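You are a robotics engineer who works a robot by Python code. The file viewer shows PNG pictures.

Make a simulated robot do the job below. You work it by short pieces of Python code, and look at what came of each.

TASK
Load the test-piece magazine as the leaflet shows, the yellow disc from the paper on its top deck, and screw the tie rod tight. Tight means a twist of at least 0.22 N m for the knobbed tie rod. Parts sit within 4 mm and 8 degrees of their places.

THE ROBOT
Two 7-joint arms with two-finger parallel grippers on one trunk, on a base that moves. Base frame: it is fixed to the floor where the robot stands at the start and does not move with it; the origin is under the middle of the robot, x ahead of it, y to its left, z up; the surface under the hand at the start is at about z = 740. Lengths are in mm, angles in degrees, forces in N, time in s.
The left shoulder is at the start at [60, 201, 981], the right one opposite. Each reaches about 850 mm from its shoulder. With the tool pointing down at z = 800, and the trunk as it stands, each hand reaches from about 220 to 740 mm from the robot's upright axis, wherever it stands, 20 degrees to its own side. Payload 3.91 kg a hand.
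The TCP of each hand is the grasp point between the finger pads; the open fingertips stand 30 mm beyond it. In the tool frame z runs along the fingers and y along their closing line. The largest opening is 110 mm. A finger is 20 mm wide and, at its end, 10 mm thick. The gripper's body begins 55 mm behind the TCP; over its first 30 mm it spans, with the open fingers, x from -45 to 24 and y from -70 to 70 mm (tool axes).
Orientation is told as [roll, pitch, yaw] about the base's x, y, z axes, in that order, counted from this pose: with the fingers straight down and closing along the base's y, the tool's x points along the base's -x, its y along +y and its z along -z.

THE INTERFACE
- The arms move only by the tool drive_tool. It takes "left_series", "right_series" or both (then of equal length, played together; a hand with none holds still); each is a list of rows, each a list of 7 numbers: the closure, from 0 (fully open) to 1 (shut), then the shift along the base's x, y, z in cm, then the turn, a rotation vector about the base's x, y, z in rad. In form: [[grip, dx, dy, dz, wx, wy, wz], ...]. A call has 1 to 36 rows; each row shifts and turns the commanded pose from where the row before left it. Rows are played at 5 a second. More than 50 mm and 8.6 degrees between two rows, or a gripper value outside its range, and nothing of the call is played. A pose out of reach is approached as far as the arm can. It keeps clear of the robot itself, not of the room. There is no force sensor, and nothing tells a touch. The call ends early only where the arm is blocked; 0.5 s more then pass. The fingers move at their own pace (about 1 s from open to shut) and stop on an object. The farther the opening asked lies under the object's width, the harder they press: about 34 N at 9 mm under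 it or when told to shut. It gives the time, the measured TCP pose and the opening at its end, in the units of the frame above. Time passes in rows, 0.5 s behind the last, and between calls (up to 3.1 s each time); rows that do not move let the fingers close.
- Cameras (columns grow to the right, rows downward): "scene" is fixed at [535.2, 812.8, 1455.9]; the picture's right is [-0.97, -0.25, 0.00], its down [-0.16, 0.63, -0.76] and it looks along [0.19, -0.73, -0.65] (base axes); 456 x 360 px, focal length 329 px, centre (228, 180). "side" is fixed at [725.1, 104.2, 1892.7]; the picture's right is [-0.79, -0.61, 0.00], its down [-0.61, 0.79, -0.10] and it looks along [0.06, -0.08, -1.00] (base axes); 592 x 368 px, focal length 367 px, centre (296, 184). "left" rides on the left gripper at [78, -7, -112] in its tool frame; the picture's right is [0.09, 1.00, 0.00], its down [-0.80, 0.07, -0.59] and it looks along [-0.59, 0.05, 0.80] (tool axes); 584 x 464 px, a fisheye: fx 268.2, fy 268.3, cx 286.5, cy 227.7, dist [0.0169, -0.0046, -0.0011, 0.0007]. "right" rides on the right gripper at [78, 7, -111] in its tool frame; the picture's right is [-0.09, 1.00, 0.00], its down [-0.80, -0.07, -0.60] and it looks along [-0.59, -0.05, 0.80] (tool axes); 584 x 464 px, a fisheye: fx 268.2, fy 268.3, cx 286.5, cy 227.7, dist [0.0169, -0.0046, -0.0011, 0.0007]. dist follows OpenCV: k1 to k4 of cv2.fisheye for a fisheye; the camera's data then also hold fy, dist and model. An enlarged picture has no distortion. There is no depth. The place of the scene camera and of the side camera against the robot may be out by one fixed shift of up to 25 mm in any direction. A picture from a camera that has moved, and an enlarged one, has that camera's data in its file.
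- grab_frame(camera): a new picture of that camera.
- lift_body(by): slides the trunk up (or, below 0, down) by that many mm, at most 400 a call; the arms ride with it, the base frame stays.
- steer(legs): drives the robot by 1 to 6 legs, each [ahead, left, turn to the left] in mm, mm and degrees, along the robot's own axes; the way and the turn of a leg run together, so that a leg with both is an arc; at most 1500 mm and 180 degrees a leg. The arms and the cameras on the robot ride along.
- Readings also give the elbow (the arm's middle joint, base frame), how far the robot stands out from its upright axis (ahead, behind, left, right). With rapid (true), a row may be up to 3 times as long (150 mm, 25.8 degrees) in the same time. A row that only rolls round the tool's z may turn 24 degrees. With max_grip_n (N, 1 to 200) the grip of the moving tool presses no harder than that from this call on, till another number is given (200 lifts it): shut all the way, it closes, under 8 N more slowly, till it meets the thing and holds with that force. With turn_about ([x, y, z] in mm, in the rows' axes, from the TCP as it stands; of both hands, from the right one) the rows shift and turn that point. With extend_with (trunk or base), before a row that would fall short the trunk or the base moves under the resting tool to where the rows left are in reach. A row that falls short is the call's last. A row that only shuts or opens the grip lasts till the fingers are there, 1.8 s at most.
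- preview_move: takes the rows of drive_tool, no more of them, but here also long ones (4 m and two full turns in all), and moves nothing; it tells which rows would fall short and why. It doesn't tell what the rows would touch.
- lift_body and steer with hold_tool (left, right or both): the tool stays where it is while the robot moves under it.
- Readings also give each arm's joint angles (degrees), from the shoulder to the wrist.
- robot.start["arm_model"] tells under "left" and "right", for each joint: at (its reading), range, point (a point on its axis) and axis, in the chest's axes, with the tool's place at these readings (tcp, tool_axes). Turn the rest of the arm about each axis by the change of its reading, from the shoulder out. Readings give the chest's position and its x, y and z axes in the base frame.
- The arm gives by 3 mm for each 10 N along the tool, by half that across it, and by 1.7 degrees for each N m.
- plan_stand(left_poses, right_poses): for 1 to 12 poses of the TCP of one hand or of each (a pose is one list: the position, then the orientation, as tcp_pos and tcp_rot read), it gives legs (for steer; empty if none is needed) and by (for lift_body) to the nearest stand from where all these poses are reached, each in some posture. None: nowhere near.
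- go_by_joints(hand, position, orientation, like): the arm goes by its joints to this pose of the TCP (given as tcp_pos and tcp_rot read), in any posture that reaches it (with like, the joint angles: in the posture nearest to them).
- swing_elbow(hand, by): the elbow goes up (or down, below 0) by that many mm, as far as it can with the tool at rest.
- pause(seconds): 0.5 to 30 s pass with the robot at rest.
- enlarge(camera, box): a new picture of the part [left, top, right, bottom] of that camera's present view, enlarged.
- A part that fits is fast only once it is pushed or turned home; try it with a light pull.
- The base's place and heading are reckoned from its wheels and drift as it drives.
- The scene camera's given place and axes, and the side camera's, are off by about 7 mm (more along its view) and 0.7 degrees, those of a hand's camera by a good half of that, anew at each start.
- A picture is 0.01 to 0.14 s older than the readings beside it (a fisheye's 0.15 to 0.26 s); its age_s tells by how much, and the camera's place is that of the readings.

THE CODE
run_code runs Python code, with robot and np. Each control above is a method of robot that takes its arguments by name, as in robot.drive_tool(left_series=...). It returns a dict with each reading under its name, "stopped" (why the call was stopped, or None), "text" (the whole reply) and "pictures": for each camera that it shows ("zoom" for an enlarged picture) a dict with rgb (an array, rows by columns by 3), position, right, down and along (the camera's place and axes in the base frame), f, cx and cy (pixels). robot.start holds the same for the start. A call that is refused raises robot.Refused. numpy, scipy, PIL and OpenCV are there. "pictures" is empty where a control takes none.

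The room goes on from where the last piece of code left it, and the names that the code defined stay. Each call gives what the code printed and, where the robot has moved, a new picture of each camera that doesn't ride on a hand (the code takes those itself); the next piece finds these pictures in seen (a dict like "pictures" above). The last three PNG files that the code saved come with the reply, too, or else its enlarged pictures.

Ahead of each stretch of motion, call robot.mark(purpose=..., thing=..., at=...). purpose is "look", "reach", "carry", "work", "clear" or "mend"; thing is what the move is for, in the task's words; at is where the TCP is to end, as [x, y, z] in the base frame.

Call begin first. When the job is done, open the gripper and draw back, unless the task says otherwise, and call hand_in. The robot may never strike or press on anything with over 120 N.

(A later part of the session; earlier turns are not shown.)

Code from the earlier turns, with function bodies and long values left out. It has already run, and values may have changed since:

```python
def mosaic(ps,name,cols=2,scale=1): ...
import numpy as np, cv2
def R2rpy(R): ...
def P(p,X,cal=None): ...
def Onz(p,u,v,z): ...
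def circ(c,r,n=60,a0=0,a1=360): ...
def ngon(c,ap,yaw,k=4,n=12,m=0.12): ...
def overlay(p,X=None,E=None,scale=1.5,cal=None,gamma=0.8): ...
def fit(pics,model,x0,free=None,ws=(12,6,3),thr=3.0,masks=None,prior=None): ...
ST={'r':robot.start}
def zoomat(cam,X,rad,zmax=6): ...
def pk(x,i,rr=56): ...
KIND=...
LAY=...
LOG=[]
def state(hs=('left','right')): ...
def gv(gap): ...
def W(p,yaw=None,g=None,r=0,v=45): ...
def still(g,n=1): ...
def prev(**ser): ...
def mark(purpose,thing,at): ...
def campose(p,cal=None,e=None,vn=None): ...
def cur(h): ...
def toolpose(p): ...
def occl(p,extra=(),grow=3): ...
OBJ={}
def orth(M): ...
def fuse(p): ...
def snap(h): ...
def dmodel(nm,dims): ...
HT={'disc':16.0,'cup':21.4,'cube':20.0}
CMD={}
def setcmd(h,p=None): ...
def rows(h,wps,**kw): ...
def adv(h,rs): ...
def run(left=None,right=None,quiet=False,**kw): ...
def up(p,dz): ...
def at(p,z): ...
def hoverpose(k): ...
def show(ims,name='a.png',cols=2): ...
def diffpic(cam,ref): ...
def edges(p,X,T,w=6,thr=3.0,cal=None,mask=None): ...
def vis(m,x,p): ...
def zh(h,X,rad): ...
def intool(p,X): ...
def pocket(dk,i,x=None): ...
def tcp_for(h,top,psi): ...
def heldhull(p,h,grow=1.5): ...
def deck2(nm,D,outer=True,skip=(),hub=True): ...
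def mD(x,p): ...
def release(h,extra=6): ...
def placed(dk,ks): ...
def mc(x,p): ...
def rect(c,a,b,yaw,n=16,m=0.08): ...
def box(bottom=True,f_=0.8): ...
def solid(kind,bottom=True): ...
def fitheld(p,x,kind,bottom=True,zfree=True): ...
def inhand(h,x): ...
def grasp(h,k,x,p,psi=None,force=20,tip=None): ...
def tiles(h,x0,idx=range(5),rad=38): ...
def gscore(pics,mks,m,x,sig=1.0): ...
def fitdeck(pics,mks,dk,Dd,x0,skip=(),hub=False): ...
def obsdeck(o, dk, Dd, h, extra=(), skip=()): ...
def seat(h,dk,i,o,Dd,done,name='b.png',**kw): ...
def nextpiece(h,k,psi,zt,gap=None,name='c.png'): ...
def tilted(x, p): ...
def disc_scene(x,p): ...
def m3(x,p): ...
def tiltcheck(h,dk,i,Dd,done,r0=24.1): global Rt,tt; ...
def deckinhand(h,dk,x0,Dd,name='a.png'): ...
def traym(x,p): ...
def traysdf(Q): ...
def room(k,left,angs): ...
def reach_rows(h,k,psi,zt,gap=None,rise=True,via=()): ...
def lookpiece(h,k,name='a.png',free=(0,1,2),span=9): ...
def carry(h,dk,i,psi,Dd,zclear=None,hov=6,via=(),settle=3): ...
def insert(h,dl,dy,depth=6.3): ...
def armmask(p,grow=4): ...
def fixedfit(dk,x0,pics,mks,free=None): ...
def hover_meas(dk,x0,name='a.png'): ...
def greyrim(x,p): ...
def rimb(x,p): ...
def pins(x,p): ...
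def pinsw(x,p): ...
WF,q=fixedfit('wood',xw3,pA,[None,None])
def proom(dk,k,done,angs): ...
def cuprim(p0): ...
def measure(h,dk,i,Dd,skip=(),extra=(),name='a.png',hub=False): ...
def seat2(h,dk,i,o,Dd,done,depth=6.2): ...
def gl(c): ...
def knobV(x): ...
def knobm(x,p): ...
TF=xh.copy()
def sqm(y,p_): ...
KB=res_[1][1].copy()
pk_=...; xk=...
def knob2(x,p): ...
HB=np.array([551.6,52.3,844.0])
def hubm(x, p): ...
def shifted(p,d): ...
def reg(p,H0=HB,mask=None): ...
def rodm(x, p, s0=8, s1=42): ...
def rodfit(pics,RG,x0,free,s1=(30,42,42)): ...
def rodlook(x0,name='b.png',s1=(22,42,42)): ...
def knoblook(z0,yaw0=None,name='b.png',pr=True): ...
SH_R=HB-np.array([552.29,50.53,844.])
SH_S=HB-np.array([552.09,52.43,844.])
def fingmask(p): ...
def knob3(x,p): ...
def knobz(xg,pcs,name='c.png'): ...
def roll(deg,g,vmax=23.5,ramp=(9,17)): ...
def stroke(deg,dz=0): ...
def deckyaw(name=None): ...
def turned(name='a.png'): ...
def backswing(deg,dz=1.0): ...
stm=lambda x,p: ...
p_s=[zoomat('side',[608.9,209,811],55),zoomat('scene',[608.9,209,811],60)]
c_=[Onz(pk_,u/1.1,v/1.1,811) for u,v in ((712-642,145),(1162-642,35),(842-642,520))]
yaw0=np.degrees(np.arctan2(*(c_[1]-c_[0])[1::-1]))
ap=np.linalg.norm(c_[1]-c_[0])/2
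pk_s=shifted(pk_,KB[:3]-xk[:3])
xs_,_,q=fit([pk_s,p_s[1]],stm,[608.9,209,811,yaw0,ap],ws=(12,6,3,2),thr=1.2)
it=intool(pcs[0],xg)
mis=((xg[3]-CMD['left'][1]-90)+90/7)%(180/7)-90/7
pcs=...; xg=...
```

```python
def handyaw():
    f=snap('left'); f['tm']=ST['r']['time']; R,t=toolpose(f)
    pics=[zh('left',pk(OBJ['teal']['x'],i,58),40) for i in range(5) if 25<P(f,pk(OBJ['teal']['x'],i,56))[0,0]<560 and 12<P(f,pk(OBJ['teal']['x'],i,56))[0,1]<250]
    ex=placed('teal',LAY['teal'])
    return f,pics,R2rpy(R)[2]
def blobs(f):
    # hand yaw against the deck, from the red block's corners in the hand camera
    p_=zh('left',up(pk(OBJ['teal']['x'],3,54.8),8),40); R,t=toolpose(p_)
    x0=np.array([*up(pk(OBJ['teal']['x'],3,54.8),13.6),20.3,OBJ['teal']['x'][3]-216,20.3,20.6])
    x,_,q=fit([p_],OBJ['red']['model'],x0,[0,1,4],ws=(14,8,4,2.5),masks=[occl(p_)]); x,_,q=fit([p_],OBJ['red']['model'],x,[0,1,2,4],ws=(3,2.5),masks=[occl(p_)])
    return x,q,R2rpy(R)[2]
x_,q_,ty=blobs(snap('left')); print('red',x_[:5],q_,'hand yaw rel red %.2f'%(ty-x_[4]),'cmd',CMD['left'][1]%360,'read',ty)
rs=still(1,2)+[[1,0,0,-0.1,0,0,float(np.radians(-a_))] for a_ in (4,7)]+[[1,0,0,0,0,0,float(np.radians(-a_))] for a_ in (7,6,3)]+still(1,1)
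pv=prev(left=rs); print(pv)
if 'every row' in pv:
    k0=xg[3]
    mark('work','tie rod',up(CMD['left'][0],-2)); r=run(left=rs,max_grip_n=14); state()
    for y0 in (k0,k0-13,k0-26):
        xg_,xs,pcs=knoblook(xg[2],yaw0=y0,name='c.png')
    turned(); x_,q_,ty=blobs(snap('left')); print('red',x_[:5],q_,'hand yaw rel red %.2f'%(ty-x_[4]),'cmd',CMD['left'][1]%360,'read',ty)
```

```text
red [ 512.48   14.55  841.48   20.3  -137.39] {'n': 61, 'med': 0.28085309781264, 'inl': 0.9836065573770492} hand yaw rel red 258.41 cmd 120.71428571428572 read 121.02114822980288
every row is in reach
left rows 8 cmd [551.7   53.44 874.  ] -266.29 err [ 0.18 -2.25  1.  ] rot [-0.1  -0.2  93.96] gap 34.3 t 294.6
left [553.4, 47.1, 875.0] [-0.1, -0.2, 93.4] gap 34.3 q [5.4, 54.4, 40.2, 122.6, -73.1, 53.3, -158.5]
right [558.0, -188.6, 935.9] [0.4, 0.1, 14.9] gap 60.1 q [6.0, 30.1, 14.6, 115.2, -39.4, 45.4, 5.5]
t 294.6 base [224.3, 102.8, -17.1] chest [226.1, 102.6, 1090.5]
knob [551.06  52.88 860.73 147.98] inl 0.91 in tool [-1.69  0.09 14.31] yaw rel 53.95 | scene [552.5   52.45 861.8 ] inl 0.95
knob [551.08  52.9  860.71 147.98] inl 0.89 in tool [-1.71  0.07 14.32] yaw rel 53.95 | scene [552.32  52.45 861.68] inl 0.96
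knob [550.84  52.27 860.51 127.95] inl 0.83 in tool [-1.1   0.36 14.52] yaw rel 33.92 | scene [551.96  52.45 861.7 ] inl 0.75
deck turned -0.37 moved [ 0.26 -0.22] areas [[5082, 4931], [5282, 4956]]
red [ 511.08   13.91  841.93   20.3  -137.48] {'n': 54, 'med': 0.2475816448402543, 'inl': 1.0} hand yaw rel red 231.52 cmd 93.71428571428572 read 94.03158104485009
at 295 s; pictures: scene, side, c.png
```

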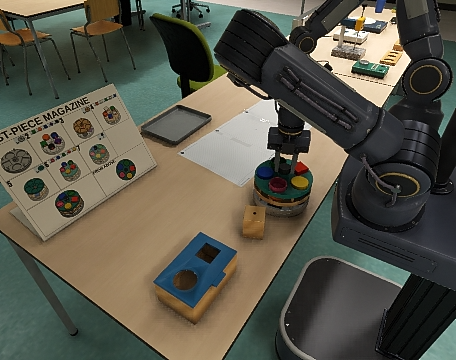

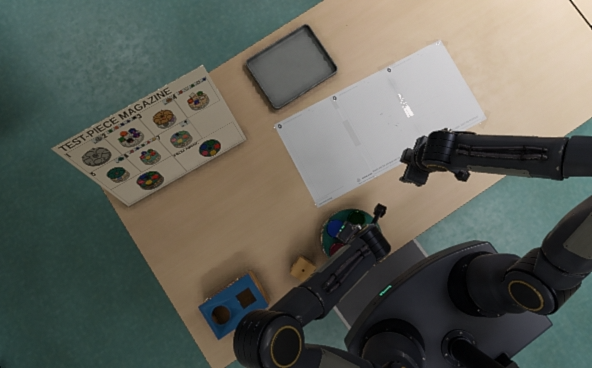

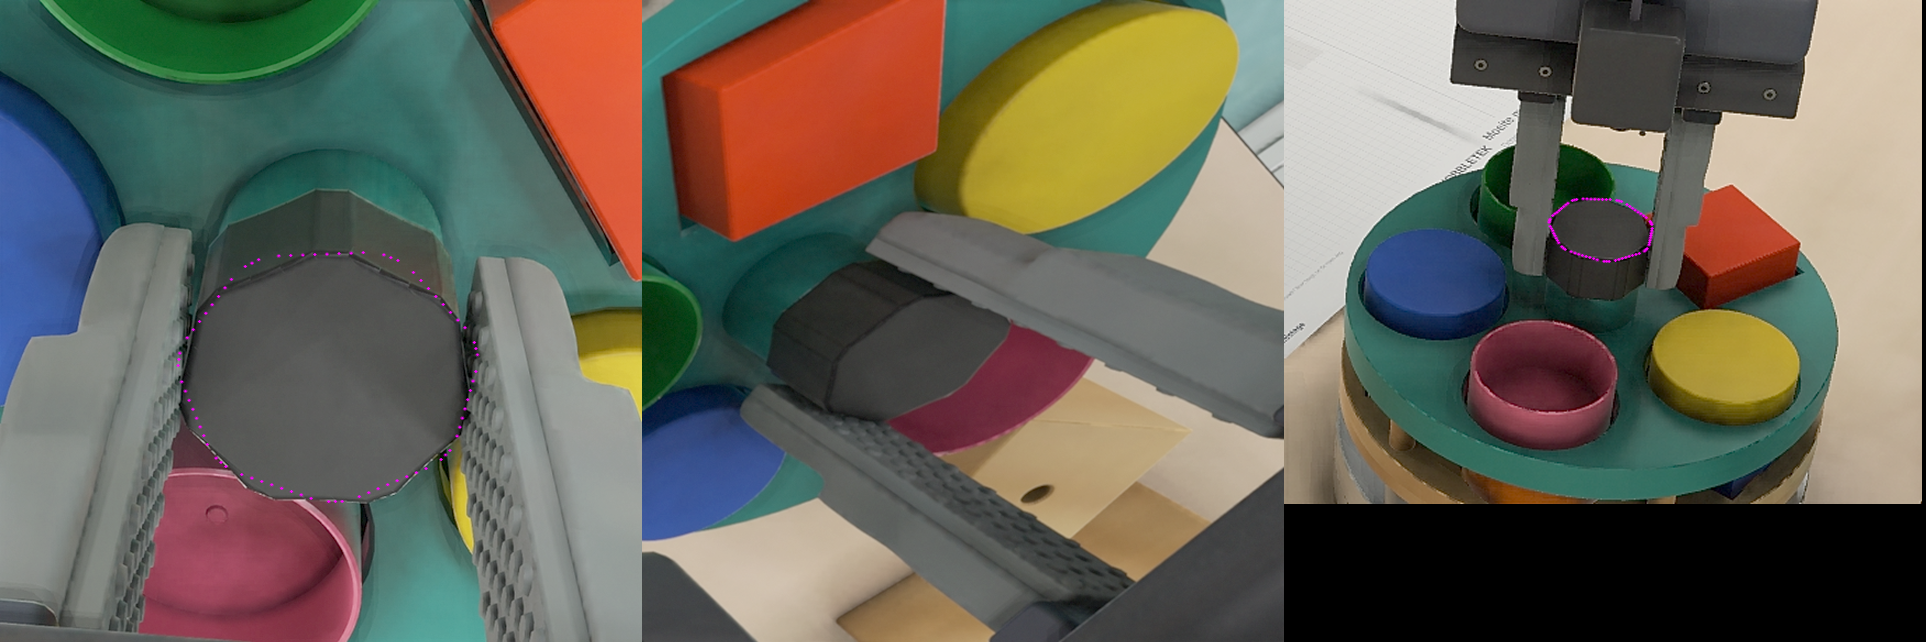

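```python
ky=148.0
b=41.1; gO2=gv(44)
rs=still(gO2)+[[gO2,0,0.04,0.2,0,0,float(np.radians(8))]]+[[gO2,0,0,0,0,0,float(np.radians(a_))] for a_ in (14,12,7.1+2)]+[[gO2,0,0,0,0,0,float(np.radians(-2))]]*0+still(gO2,1)
rs[4][6]=float(np.radians(7.1))
mark('work','tie rod',up(CMD['left'][0],2)); r=run(left=rs); state()
xg,xs,pcs=knoblook(860.6,yaw0=ky,name='b.png')
def gauge(tag=''):
    x_,q_,ty=blobs(snap('left')); c=CMD['left'][1]%360; j=ST['r']['left_joint angles']
    print(tag,'cmd %.2f read %.2f (lag %.2f) | by camera: hand-red-cmd %.2f | red yaw %.2f inl %.2f'%(c,ty,ty-c,ty-x_[4]-c,x_[4],q_['inl']),'gap',ST['r']['left_finger_gap'])
gauge('open'); turned()
```

```text
left rows 6 cmd [551.7   53.84 876.  ] -225.19 err [ 1.27 -1.24  0.3 ] rot [ -0.3    0.   134.86] gap 44.4 t 296.9
left [554.5, 48.5, 876.3] [-0.3, 0.0, 134.3] gap 44.4 q [1.5, 51.8, 35.6, 122.7, -69.9, 49.7, -119.3]
right [558.1, -188.5, 935.8] [0.4, 0.1, 14.9] gap 60.1 q [6.0, 30.1, 14.6, 115.3, -39.4, 45.3, 5.5]
t 296.9 base [224.3, 102.8, -17.1] chest [226.0, 103.5, 1091.1]
knob [553.62  52.93 859.8  148.64] inl 0.92 in tool [-0.72 -0.74 16.25] yaw rel 13.73 | scene [552.54  52.45 861.28] inl 0.98
open cmd 134.81 read 134.91 (lag 0.10) | by camera: hand-red-cmd 137.22 | red yaw -137.13 inl 0.98 gap 44.4
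deck turned -0.46 moved [ 0.12 -0.28] areas [[5082, 4931], [5282, 5019]]
at 297 s; pictures: scene, side, b.png
```

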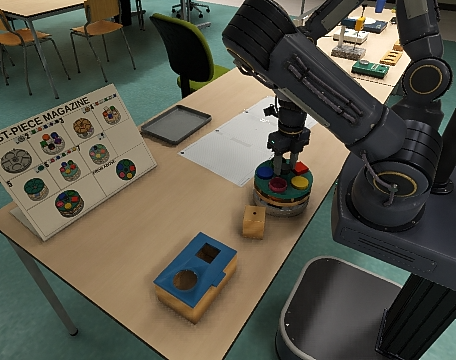

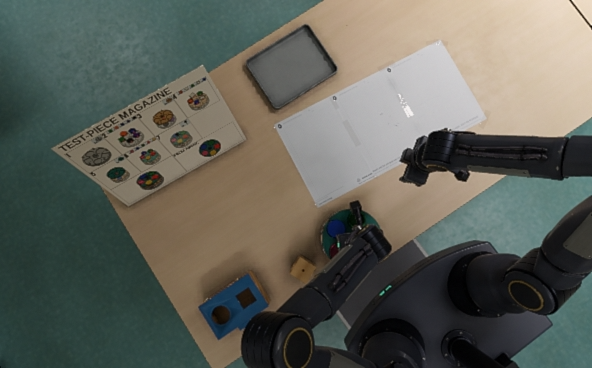

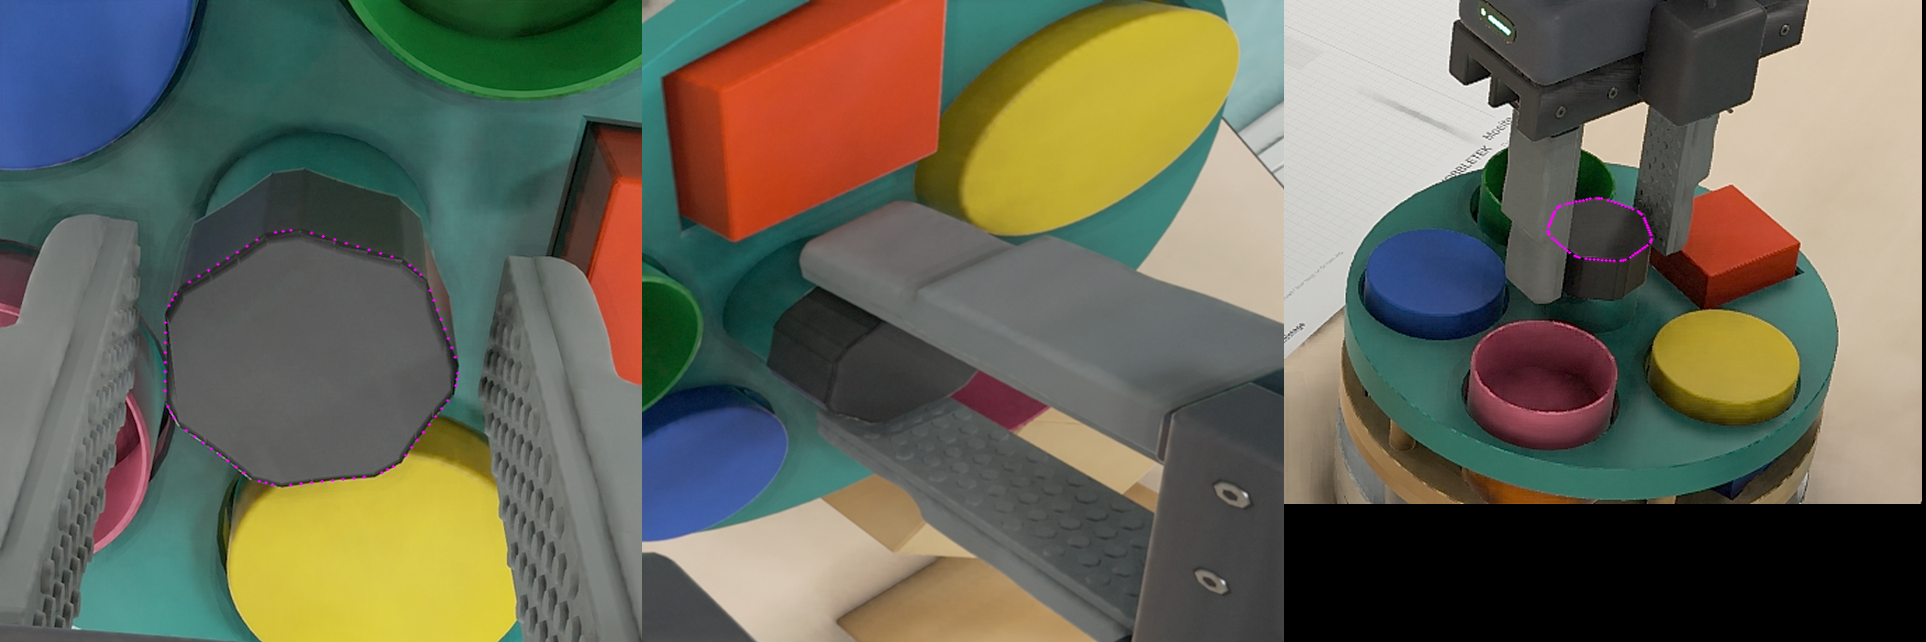

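```python
rs=still(1)+[[1,0,0,-0.15,0,0,float(np.radians(-1.5))],[1,0,0,-0.1,0,0,float(np.radians(-3))],[1,0,0,0,0,0,float(np.radians(-3))],[1,0,0,0,0,0,float(np.radians(-1.5))]]
mark('work','tie rod',up(CMD['left'][0],-2.5)); r=run(left=rs,max_grip_n=28); state()
gauge('28N'); xg,xs,pcs=knoblook(860.6,yaw0=146,name='b.png'); turned()
```

```text
left rows 5 cmd [551.7   53.84 873.5 ] -234.19 err [ 0.38 -2.15  1.4 ] rot [ -0.1    0.   126.86] gap 33.8 t 298.9
left [553.6, 47.6, 874.9] [-0.1, 0.0, 126.3] gap 33.8 q [2.4, 52.3, 36.5, 122.6, -70.5, 50.2, -127.2]
right [558.1, -188.4, 935.7] [0.4, 0.1, 14.9] gap 60.1 q [6.0, 30.2, 14.6, 115.2, -39.5, 45.3, 5.5]
t 298.9 base [224.3, 102.8, -17.1] chest [225.8, 103.6, 1091.2]
28N cmd 125.81 read 126.86 (lag 1.05) | by camera: hand-red-cmd 138.96 | red yaw -137.91 inl 0.98 gap 33.8
knob [551.8   52.78 859.77 147.64] inl 0.93 in tool [-0.81  0.06 15.71] yaw rel 20.78 | scene [552.31  52.45 861.17] inl 0.93
deck turned -0.45 moved [ 0.11 -0.25] areas [[5082, 4931], [5290, 5036]]
at 299 s; pictures: scene, side, b.png
```

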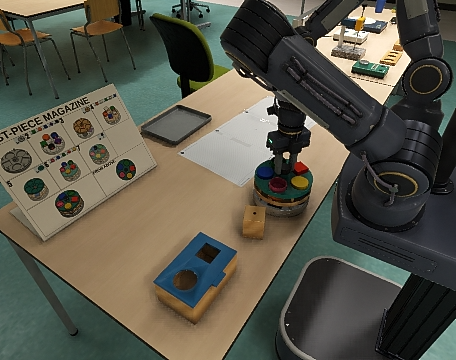

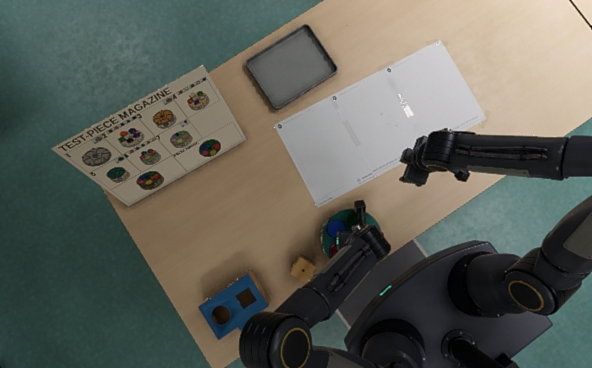

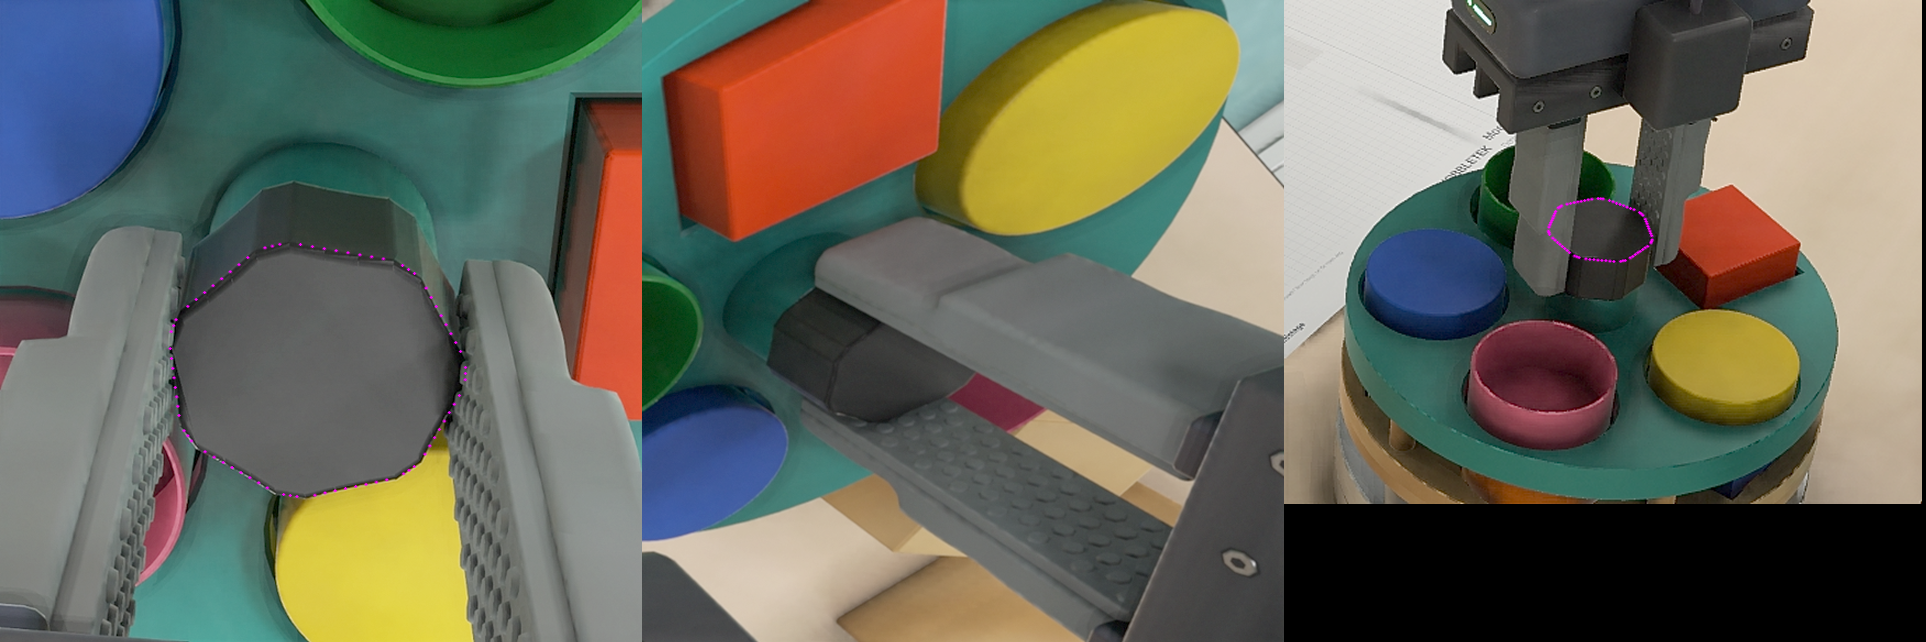

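```python
mark('clear','tie rod',CMD['left'][0]); r=run(left=[[1,0,0,0.15,0,0,0]]+still(gv(56))+still(gv(56),1),max_grip_n=200); state()
gauge('open'); xg,xs,pcs=knoblook(860.6,yaw0=147.6,name='b.png'); turned()
# gap: knob's lower edge against the hub's foot, in two opposite cameras
def footm(x,p):
    C=campose(p)[1]; a0=np.degrees(np.arctan2(C[1]-x[1],C[0]-x[0])); return circ(x[:3],15.8,30,a0-65,a0+65)
def lowm(x,p):
    X,T=knobm(x[:6],p); C=campose(p)[1]; nrm=np.stack([T[:,1],-T[:,0],0*T[:,0]],-1); nr=((C-X)*nrm).sum(1)>0.5*np.linalg.norm((C-X)[:,:2],axis=1)
    T=T.copy(); T[~nr]=np.nan; return X,T
pq=[zh('right',up(HB,0),30),zoomat('scene',up(HB,0),40),zh('left',up(HB,0),28)]; pp=[]
for p_,sh in zip(pq,(SH_R,SH_S,np.zeros(3))):
    x,_,q=fit([p_],footm,[*(HB[:2]-sh[:2]),828.0],[0,1],ws=(10,6,3,2),thr=1.0); print(p_['cam'],'foot',x,q); pp.append(shifted(p_,np.array([*HB[:2],828.0])-x))
x,_,q=fit(pp,lowm,[*HB[:2],844.5,xg[3],*KB[4:]],[0,1,2],ws=(8,5,3,2),thr=1.2); print('knob lower edge',x[:3],q)
mosaic([overlay(p_,np.vstack([vis(lowm,x,p_),footm([*HB[:2],828.0],p_)[0]]),None,s_,gamma=.5) for p_,s_ in zip(pp,(1.1,1.4,1.1))],'a.png',3)
```

```text
left rows 3 cmd [551.7   53.84 875.  ] -234.19 err [ 1.07 -1.04 -0.2 ] rot [ -0.2   -0.2  125.66] gap 55.6 t 300.0
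left [554.3, 48.7, 874.8] [-0.2, -0.2, 125.1] gap 55.6 q [2.6, 52.4, 36.5, 122.7, -70.7, 50.2, -128.3]
right [558.1, -188.5, 936.0] [0.4, 0.1, 14.9] gap 60.1 q [6.0, 30.1, 14.6, 115.3, -39.4, 45.3, 5.5]
t 300.0 base [224.3, 102.8, -17.1] chest [226.0, 103.5, 1091.1]
open cmd 125.81 read 125.70 (lag -0.11) | by camera: hand-red-cmd 137.31 | red yaw -137.42 inl 1.00 gap 55.6
knob [552.59  53.12 859.78 148.07] inl 0.92 in tool [-0.22 -0.04 15.05] yaw rel 22.36 | scene [552.86  52.45 861.6 ] inl 0.95
deck turned -0.09 moved [ 0.75 -0.  ] areas [[5082, 4931], [5146, 4607]]
right foot [552.32  51.3  828.  ] {'n': 27, 'med': 0.07683187555457918, 'inl': 1.0}
scene foot [551.97  52.15 828.  ] {'n': 24, 'med': 0.29632242694099253, 'inl': 1.0}
left foot [552.91  51.97 828.  ] {'n': 24, 'med': 0.23535640268675778, 'inl': 1.0}
knob lower edge [551.48  53.15 844.24] {'n': 59, 'med': 0.3968840986322373, 'inl': 0.9830508474576272}
at 300 s; pictures: scene, side, b.png, a.png
```

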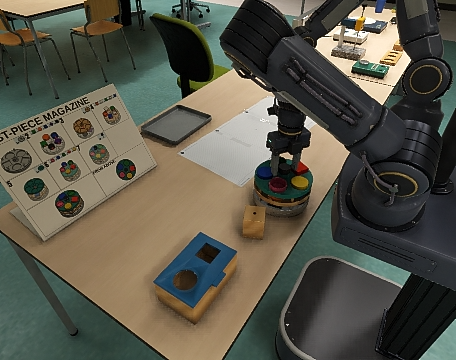

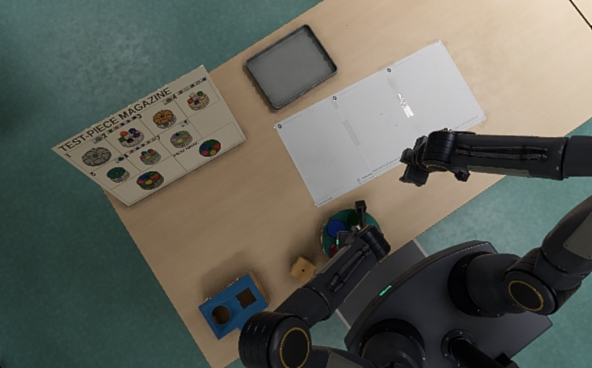

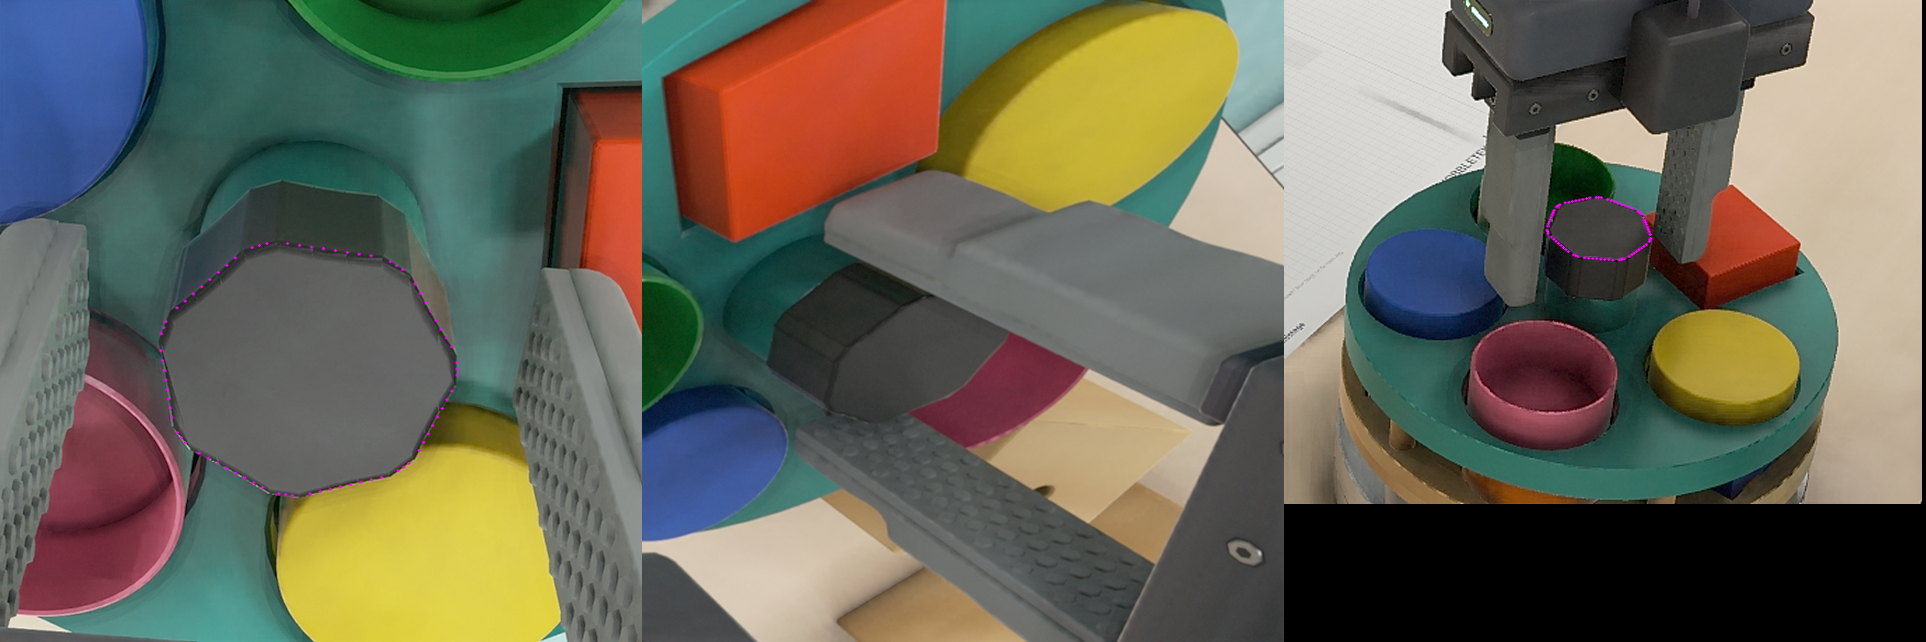

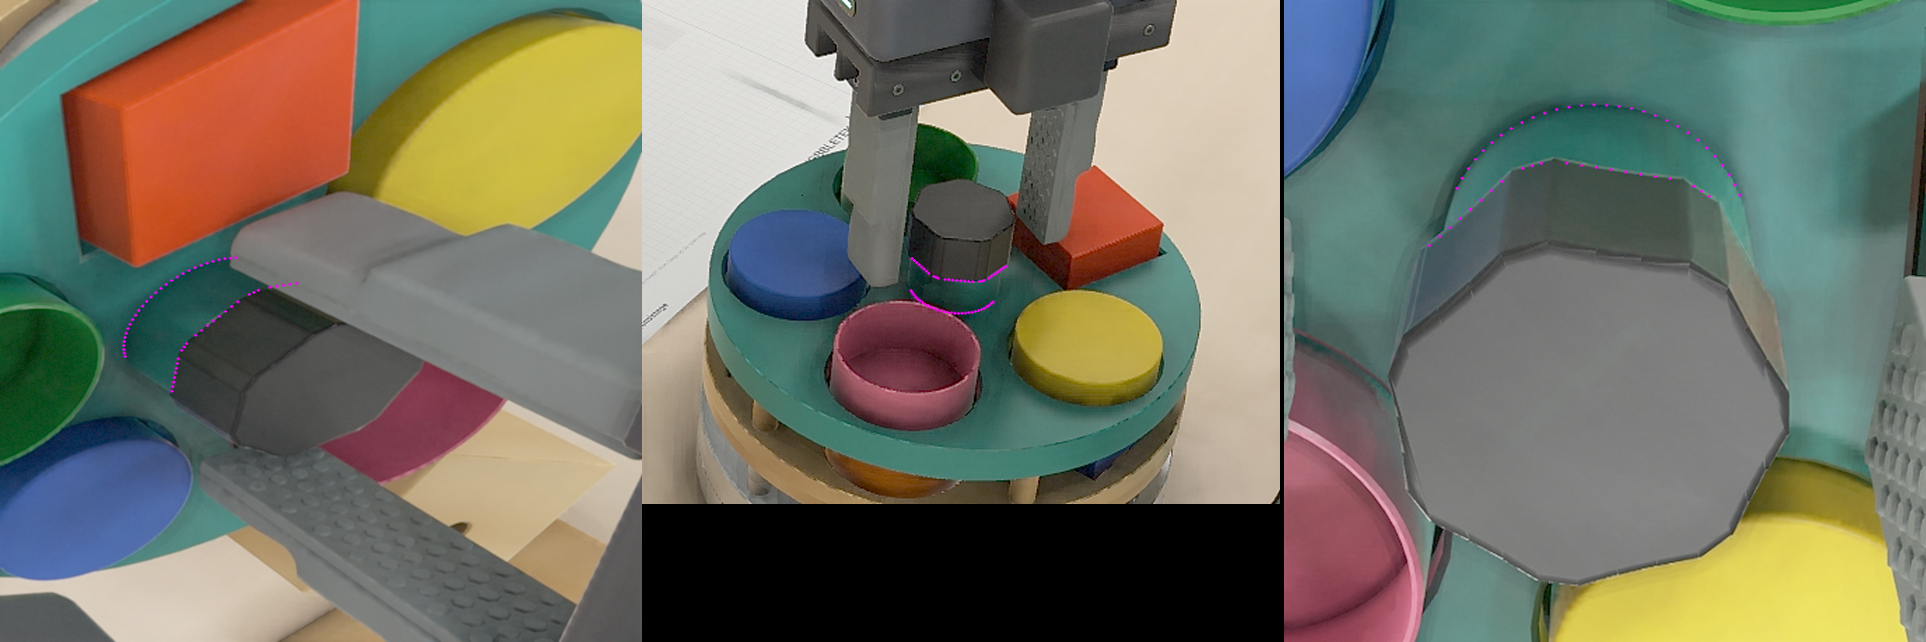

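```python
a,yw=CMD['left']; LP=np.array([600,270,975.])
rs=rows('left',[W(at(a,965),yw,r=(45,60),v=35),W(LP,yw+45,0.0)])+still(0,2)
pv=prev(left=rs); print(len(rs),pv)
if 'every row' in pv:
    mark('clear','tie rod',LP); r=run(left=rs); state()
    xh,pA=hover_meas('teal',TF,'b.png'); print('teal rel wood',xh-WF)
    pd=zoomat('side',up(TF[:3],0),100); ps_=zoomat('scene',up(TF[:3],-30),115); fr=snap('right'); pr_=zh('right',up(TF[:3],-30),120)
    lf=robot.enlarge(camera='scene',box=[20,140,160,240])['pictures']['zoom']
    mosaic([overlay(pd,None,None,1.3),overlay(ps_,None,None,1.6),overlay(pr_,None,None,1.1),overlay(dict(lf,cam='scene'),None,None,1.6)],'a.png',2)
    for i,k in enumerate(LAY['teal']):
        c=pk(xh,i,54.8); x0=OBJ[k]['x'].copy(); x0[:3]=up(c,HT[KIND[k]]-7)
        if KIND[k]=='cube': x0[4]=xh[3]-72*i+180
        x,_,q=fit([pd,ps_],OBJ[k]['model'],x0,[0,1,2]+([4] if KIND[k]=='cube' else []),ws=(6,3,2),thr=2); print(k,'off its place',x[:3]-x0[:3],'%.1f'%(x[4]-x0[4]),'inl %.2f'%q['inl'])
```

```text
13 every row is in reach
left rows 13 cmd [600. 270. 975.] -189.19 err [-0.04 -1.24 -0.5 ] rot [ -0.3   -0.2  170.86] gap 108.3 t 303.1
left [603.6, 264.2, 974.5] [-0.3, -0.2, 170.3] gap 108.3 q [45.4, 10.3, 42.6, 129.4, -37.6, 48.7, -149.2]
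right [559.1, -188.0, 935.9] [0.4, 0.1, 14.9] gap 60.1 q [6.0, 30.1, 14.7, 115.2, -39.3, 45.5, 5.4]
t 303.1 base [224.3, 102.8, -17.1] chest [224.8, 103.6, 1090.5]
teal [552.02  51.47 827.32  79.16] {'n': 529, 'med': 0.26512927528758073, 'inl': 1.0} rel. to grey [ 0.01 -0.76 59.8  -1.7 ]
teal rel wood [ 0.27 -0.56 29.61 -1.52]
pink off its place [ 0.1   0.01 -0.44] 0.0 inl 0.97
bdisc off its place [ 0.39 -1.13 -0.21] 0.0 inl 0.96
gcup off its place [ 0.54 -0.54 -0.24] 0.0 inl 0.93
red off its place [-0.77 -0.3  -0.75] -0.3 inl 0.97
yellow off its place [-0.41  0.35 -0.3 ] 0.0 inl 0.97
at 303 s; pictures: scene, side, b.png, a.png
```

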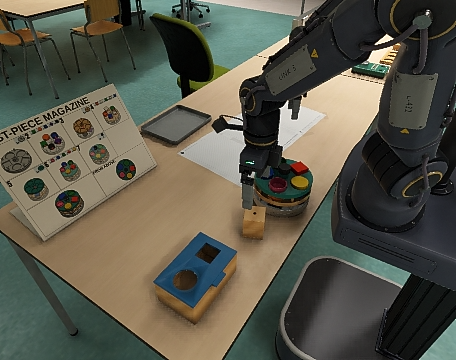

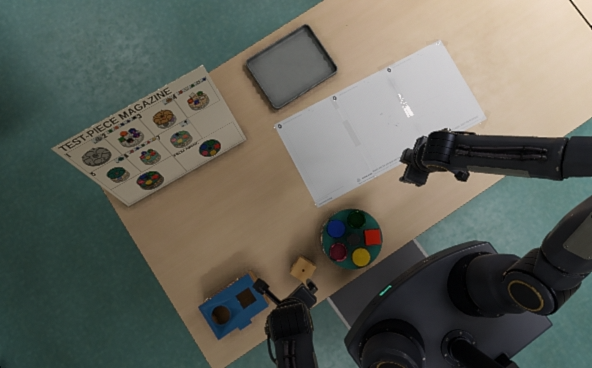

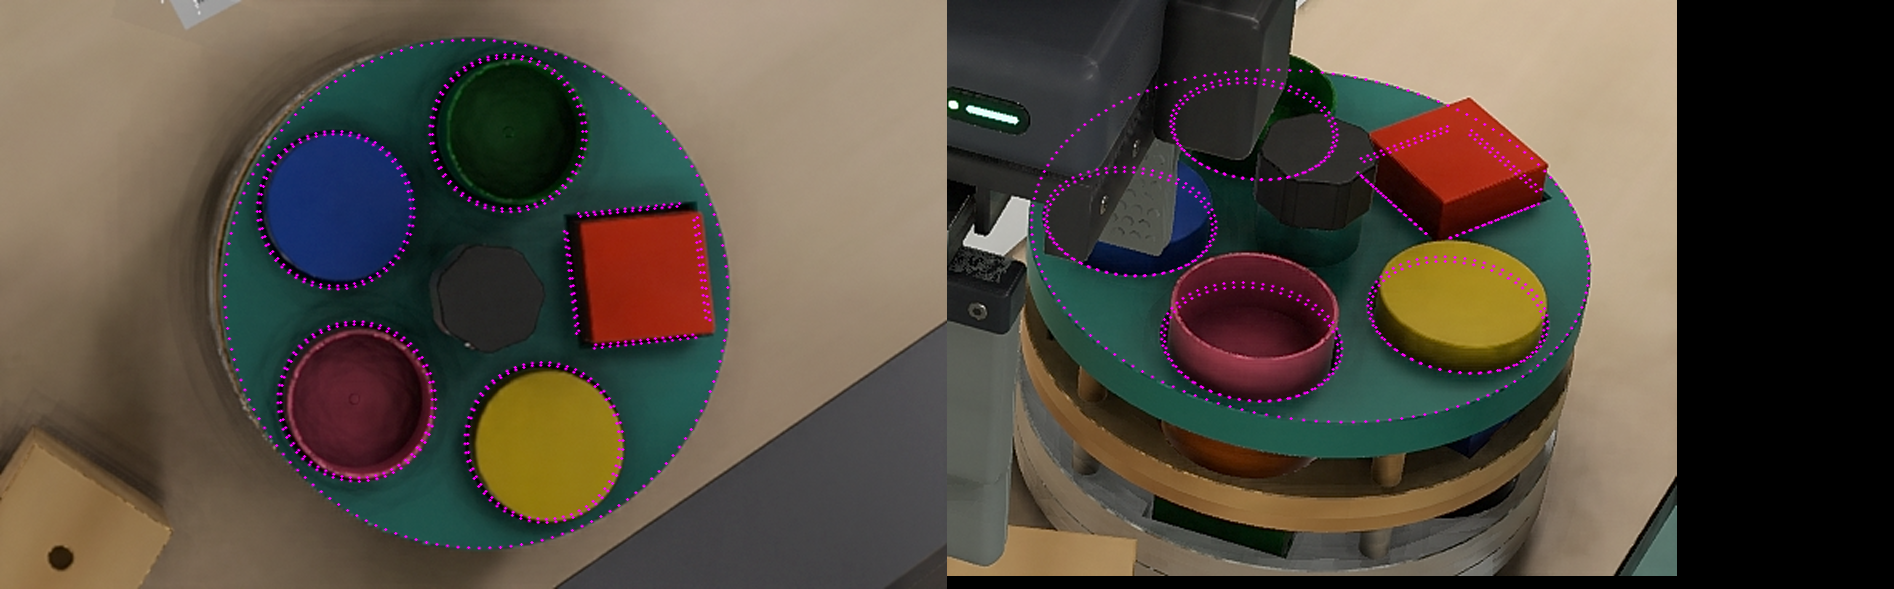

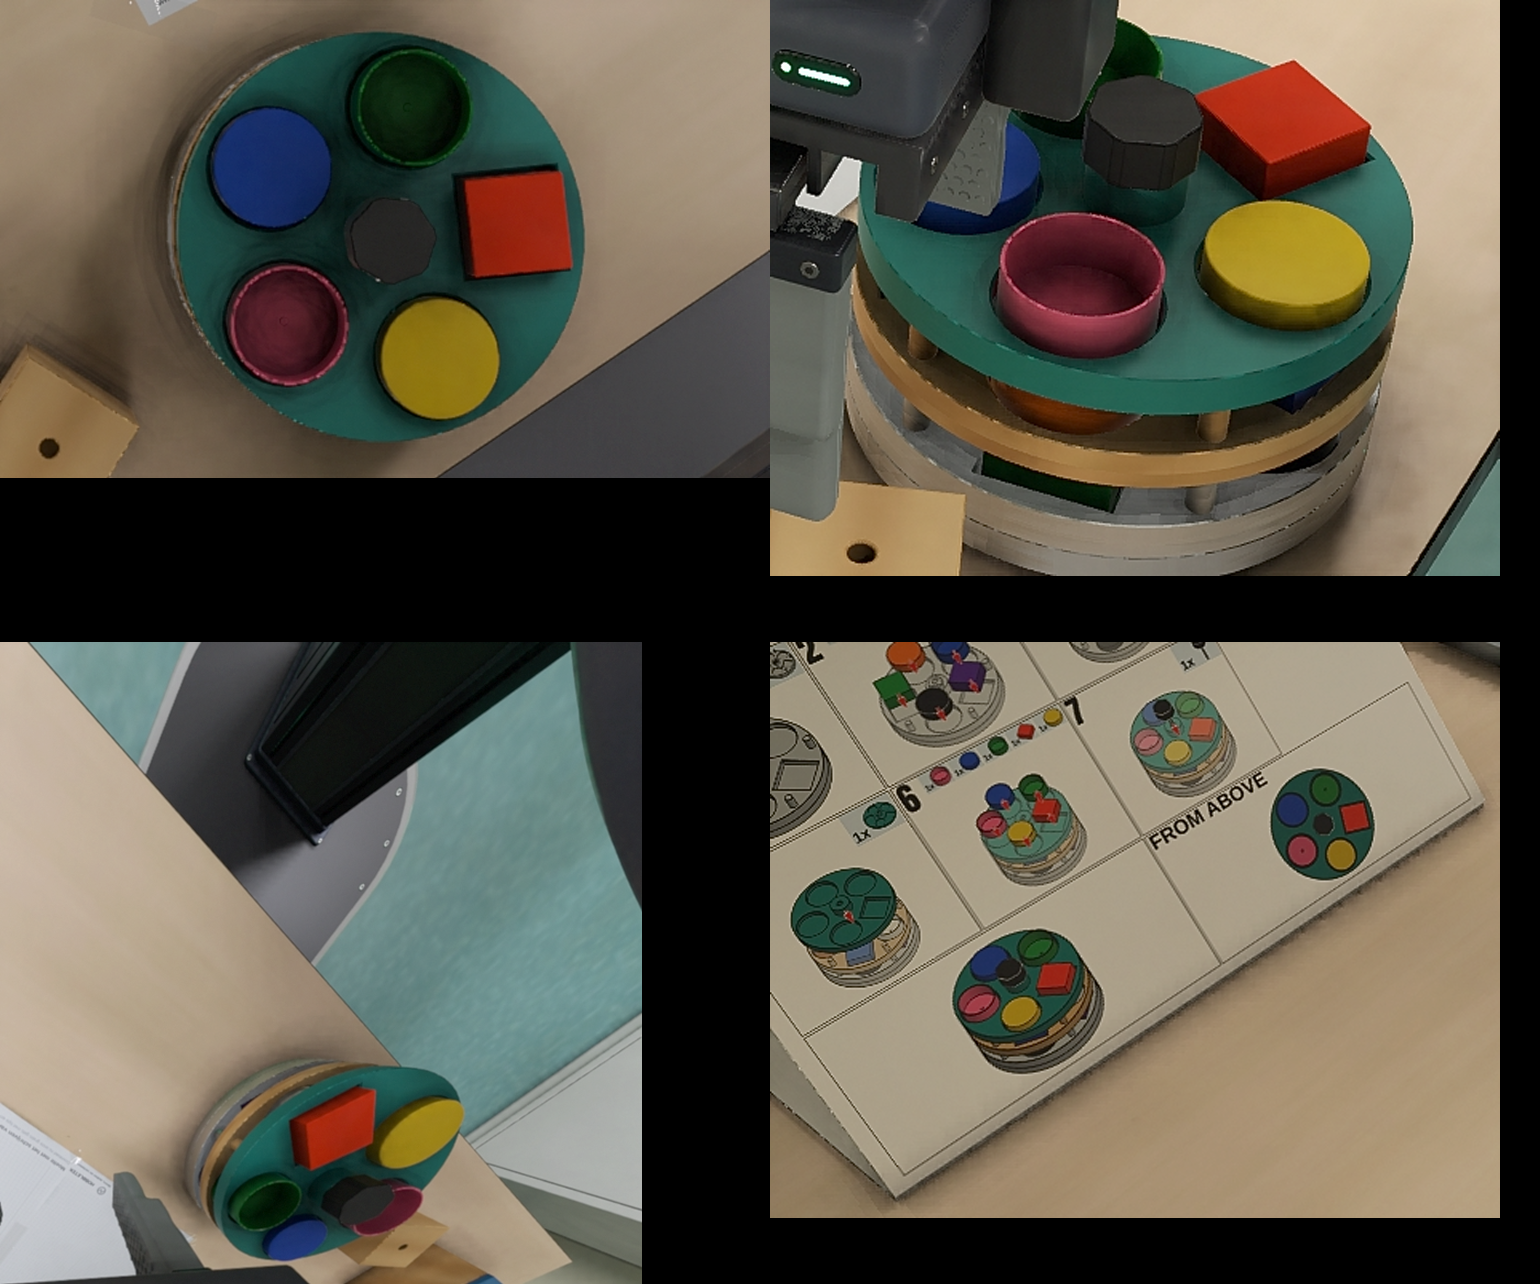

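```python
s0=np.asarray(robot.start['pictures']['side']['rgb']); s1=np.asarray(robot.grab_frame(camera='side')['pictures']['side']['rgb'])
c0=np.asarray(robot.start['pictures']['scene']['rgb']); c1=np.asarray(robot.grab_frame(camera='scene')['pictures']['scene']['rgb'])
mosaic([cv2.resize(i_,None,fx=1.4,fy=1.4,interpolation=cv2.INTER_CUBIC) for i_ in (s0,s1,c0,c1)],'c.png',2)
print([ (L['time'],L['stopped']) for L in LOG if L.get('stopped')])
```

```text
[]
at 303 s; pictures: c.png
```

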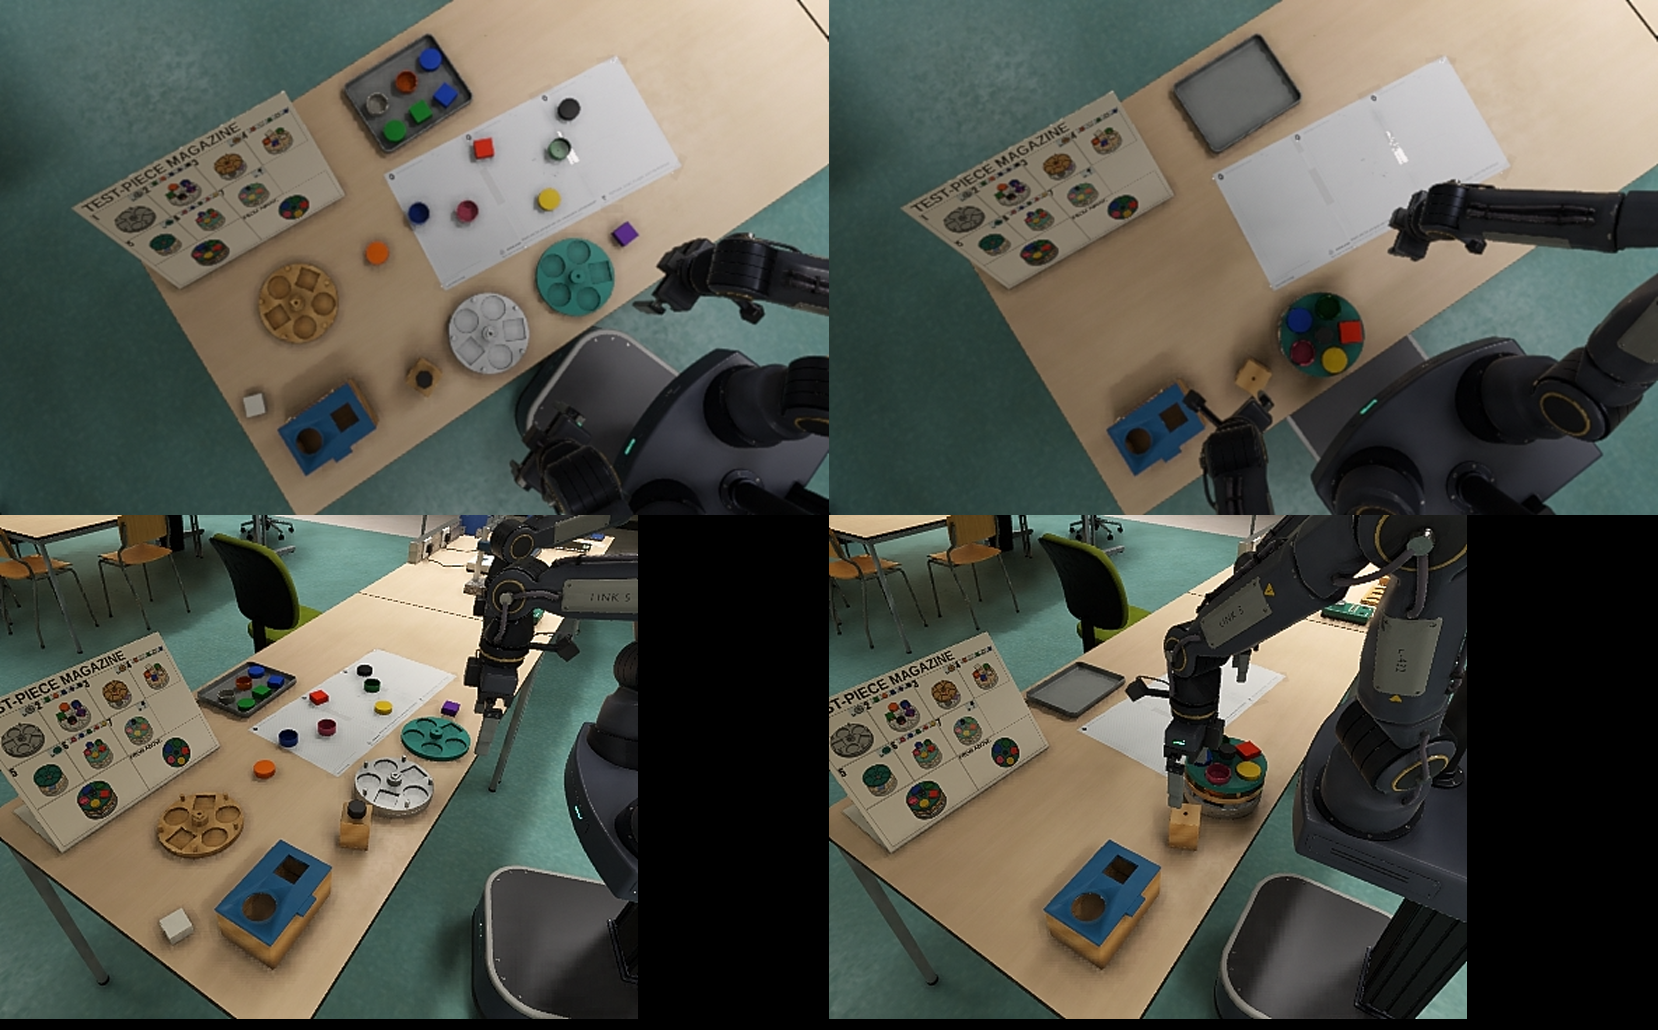

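Request:
hand_in()

```text
Handed in.
```

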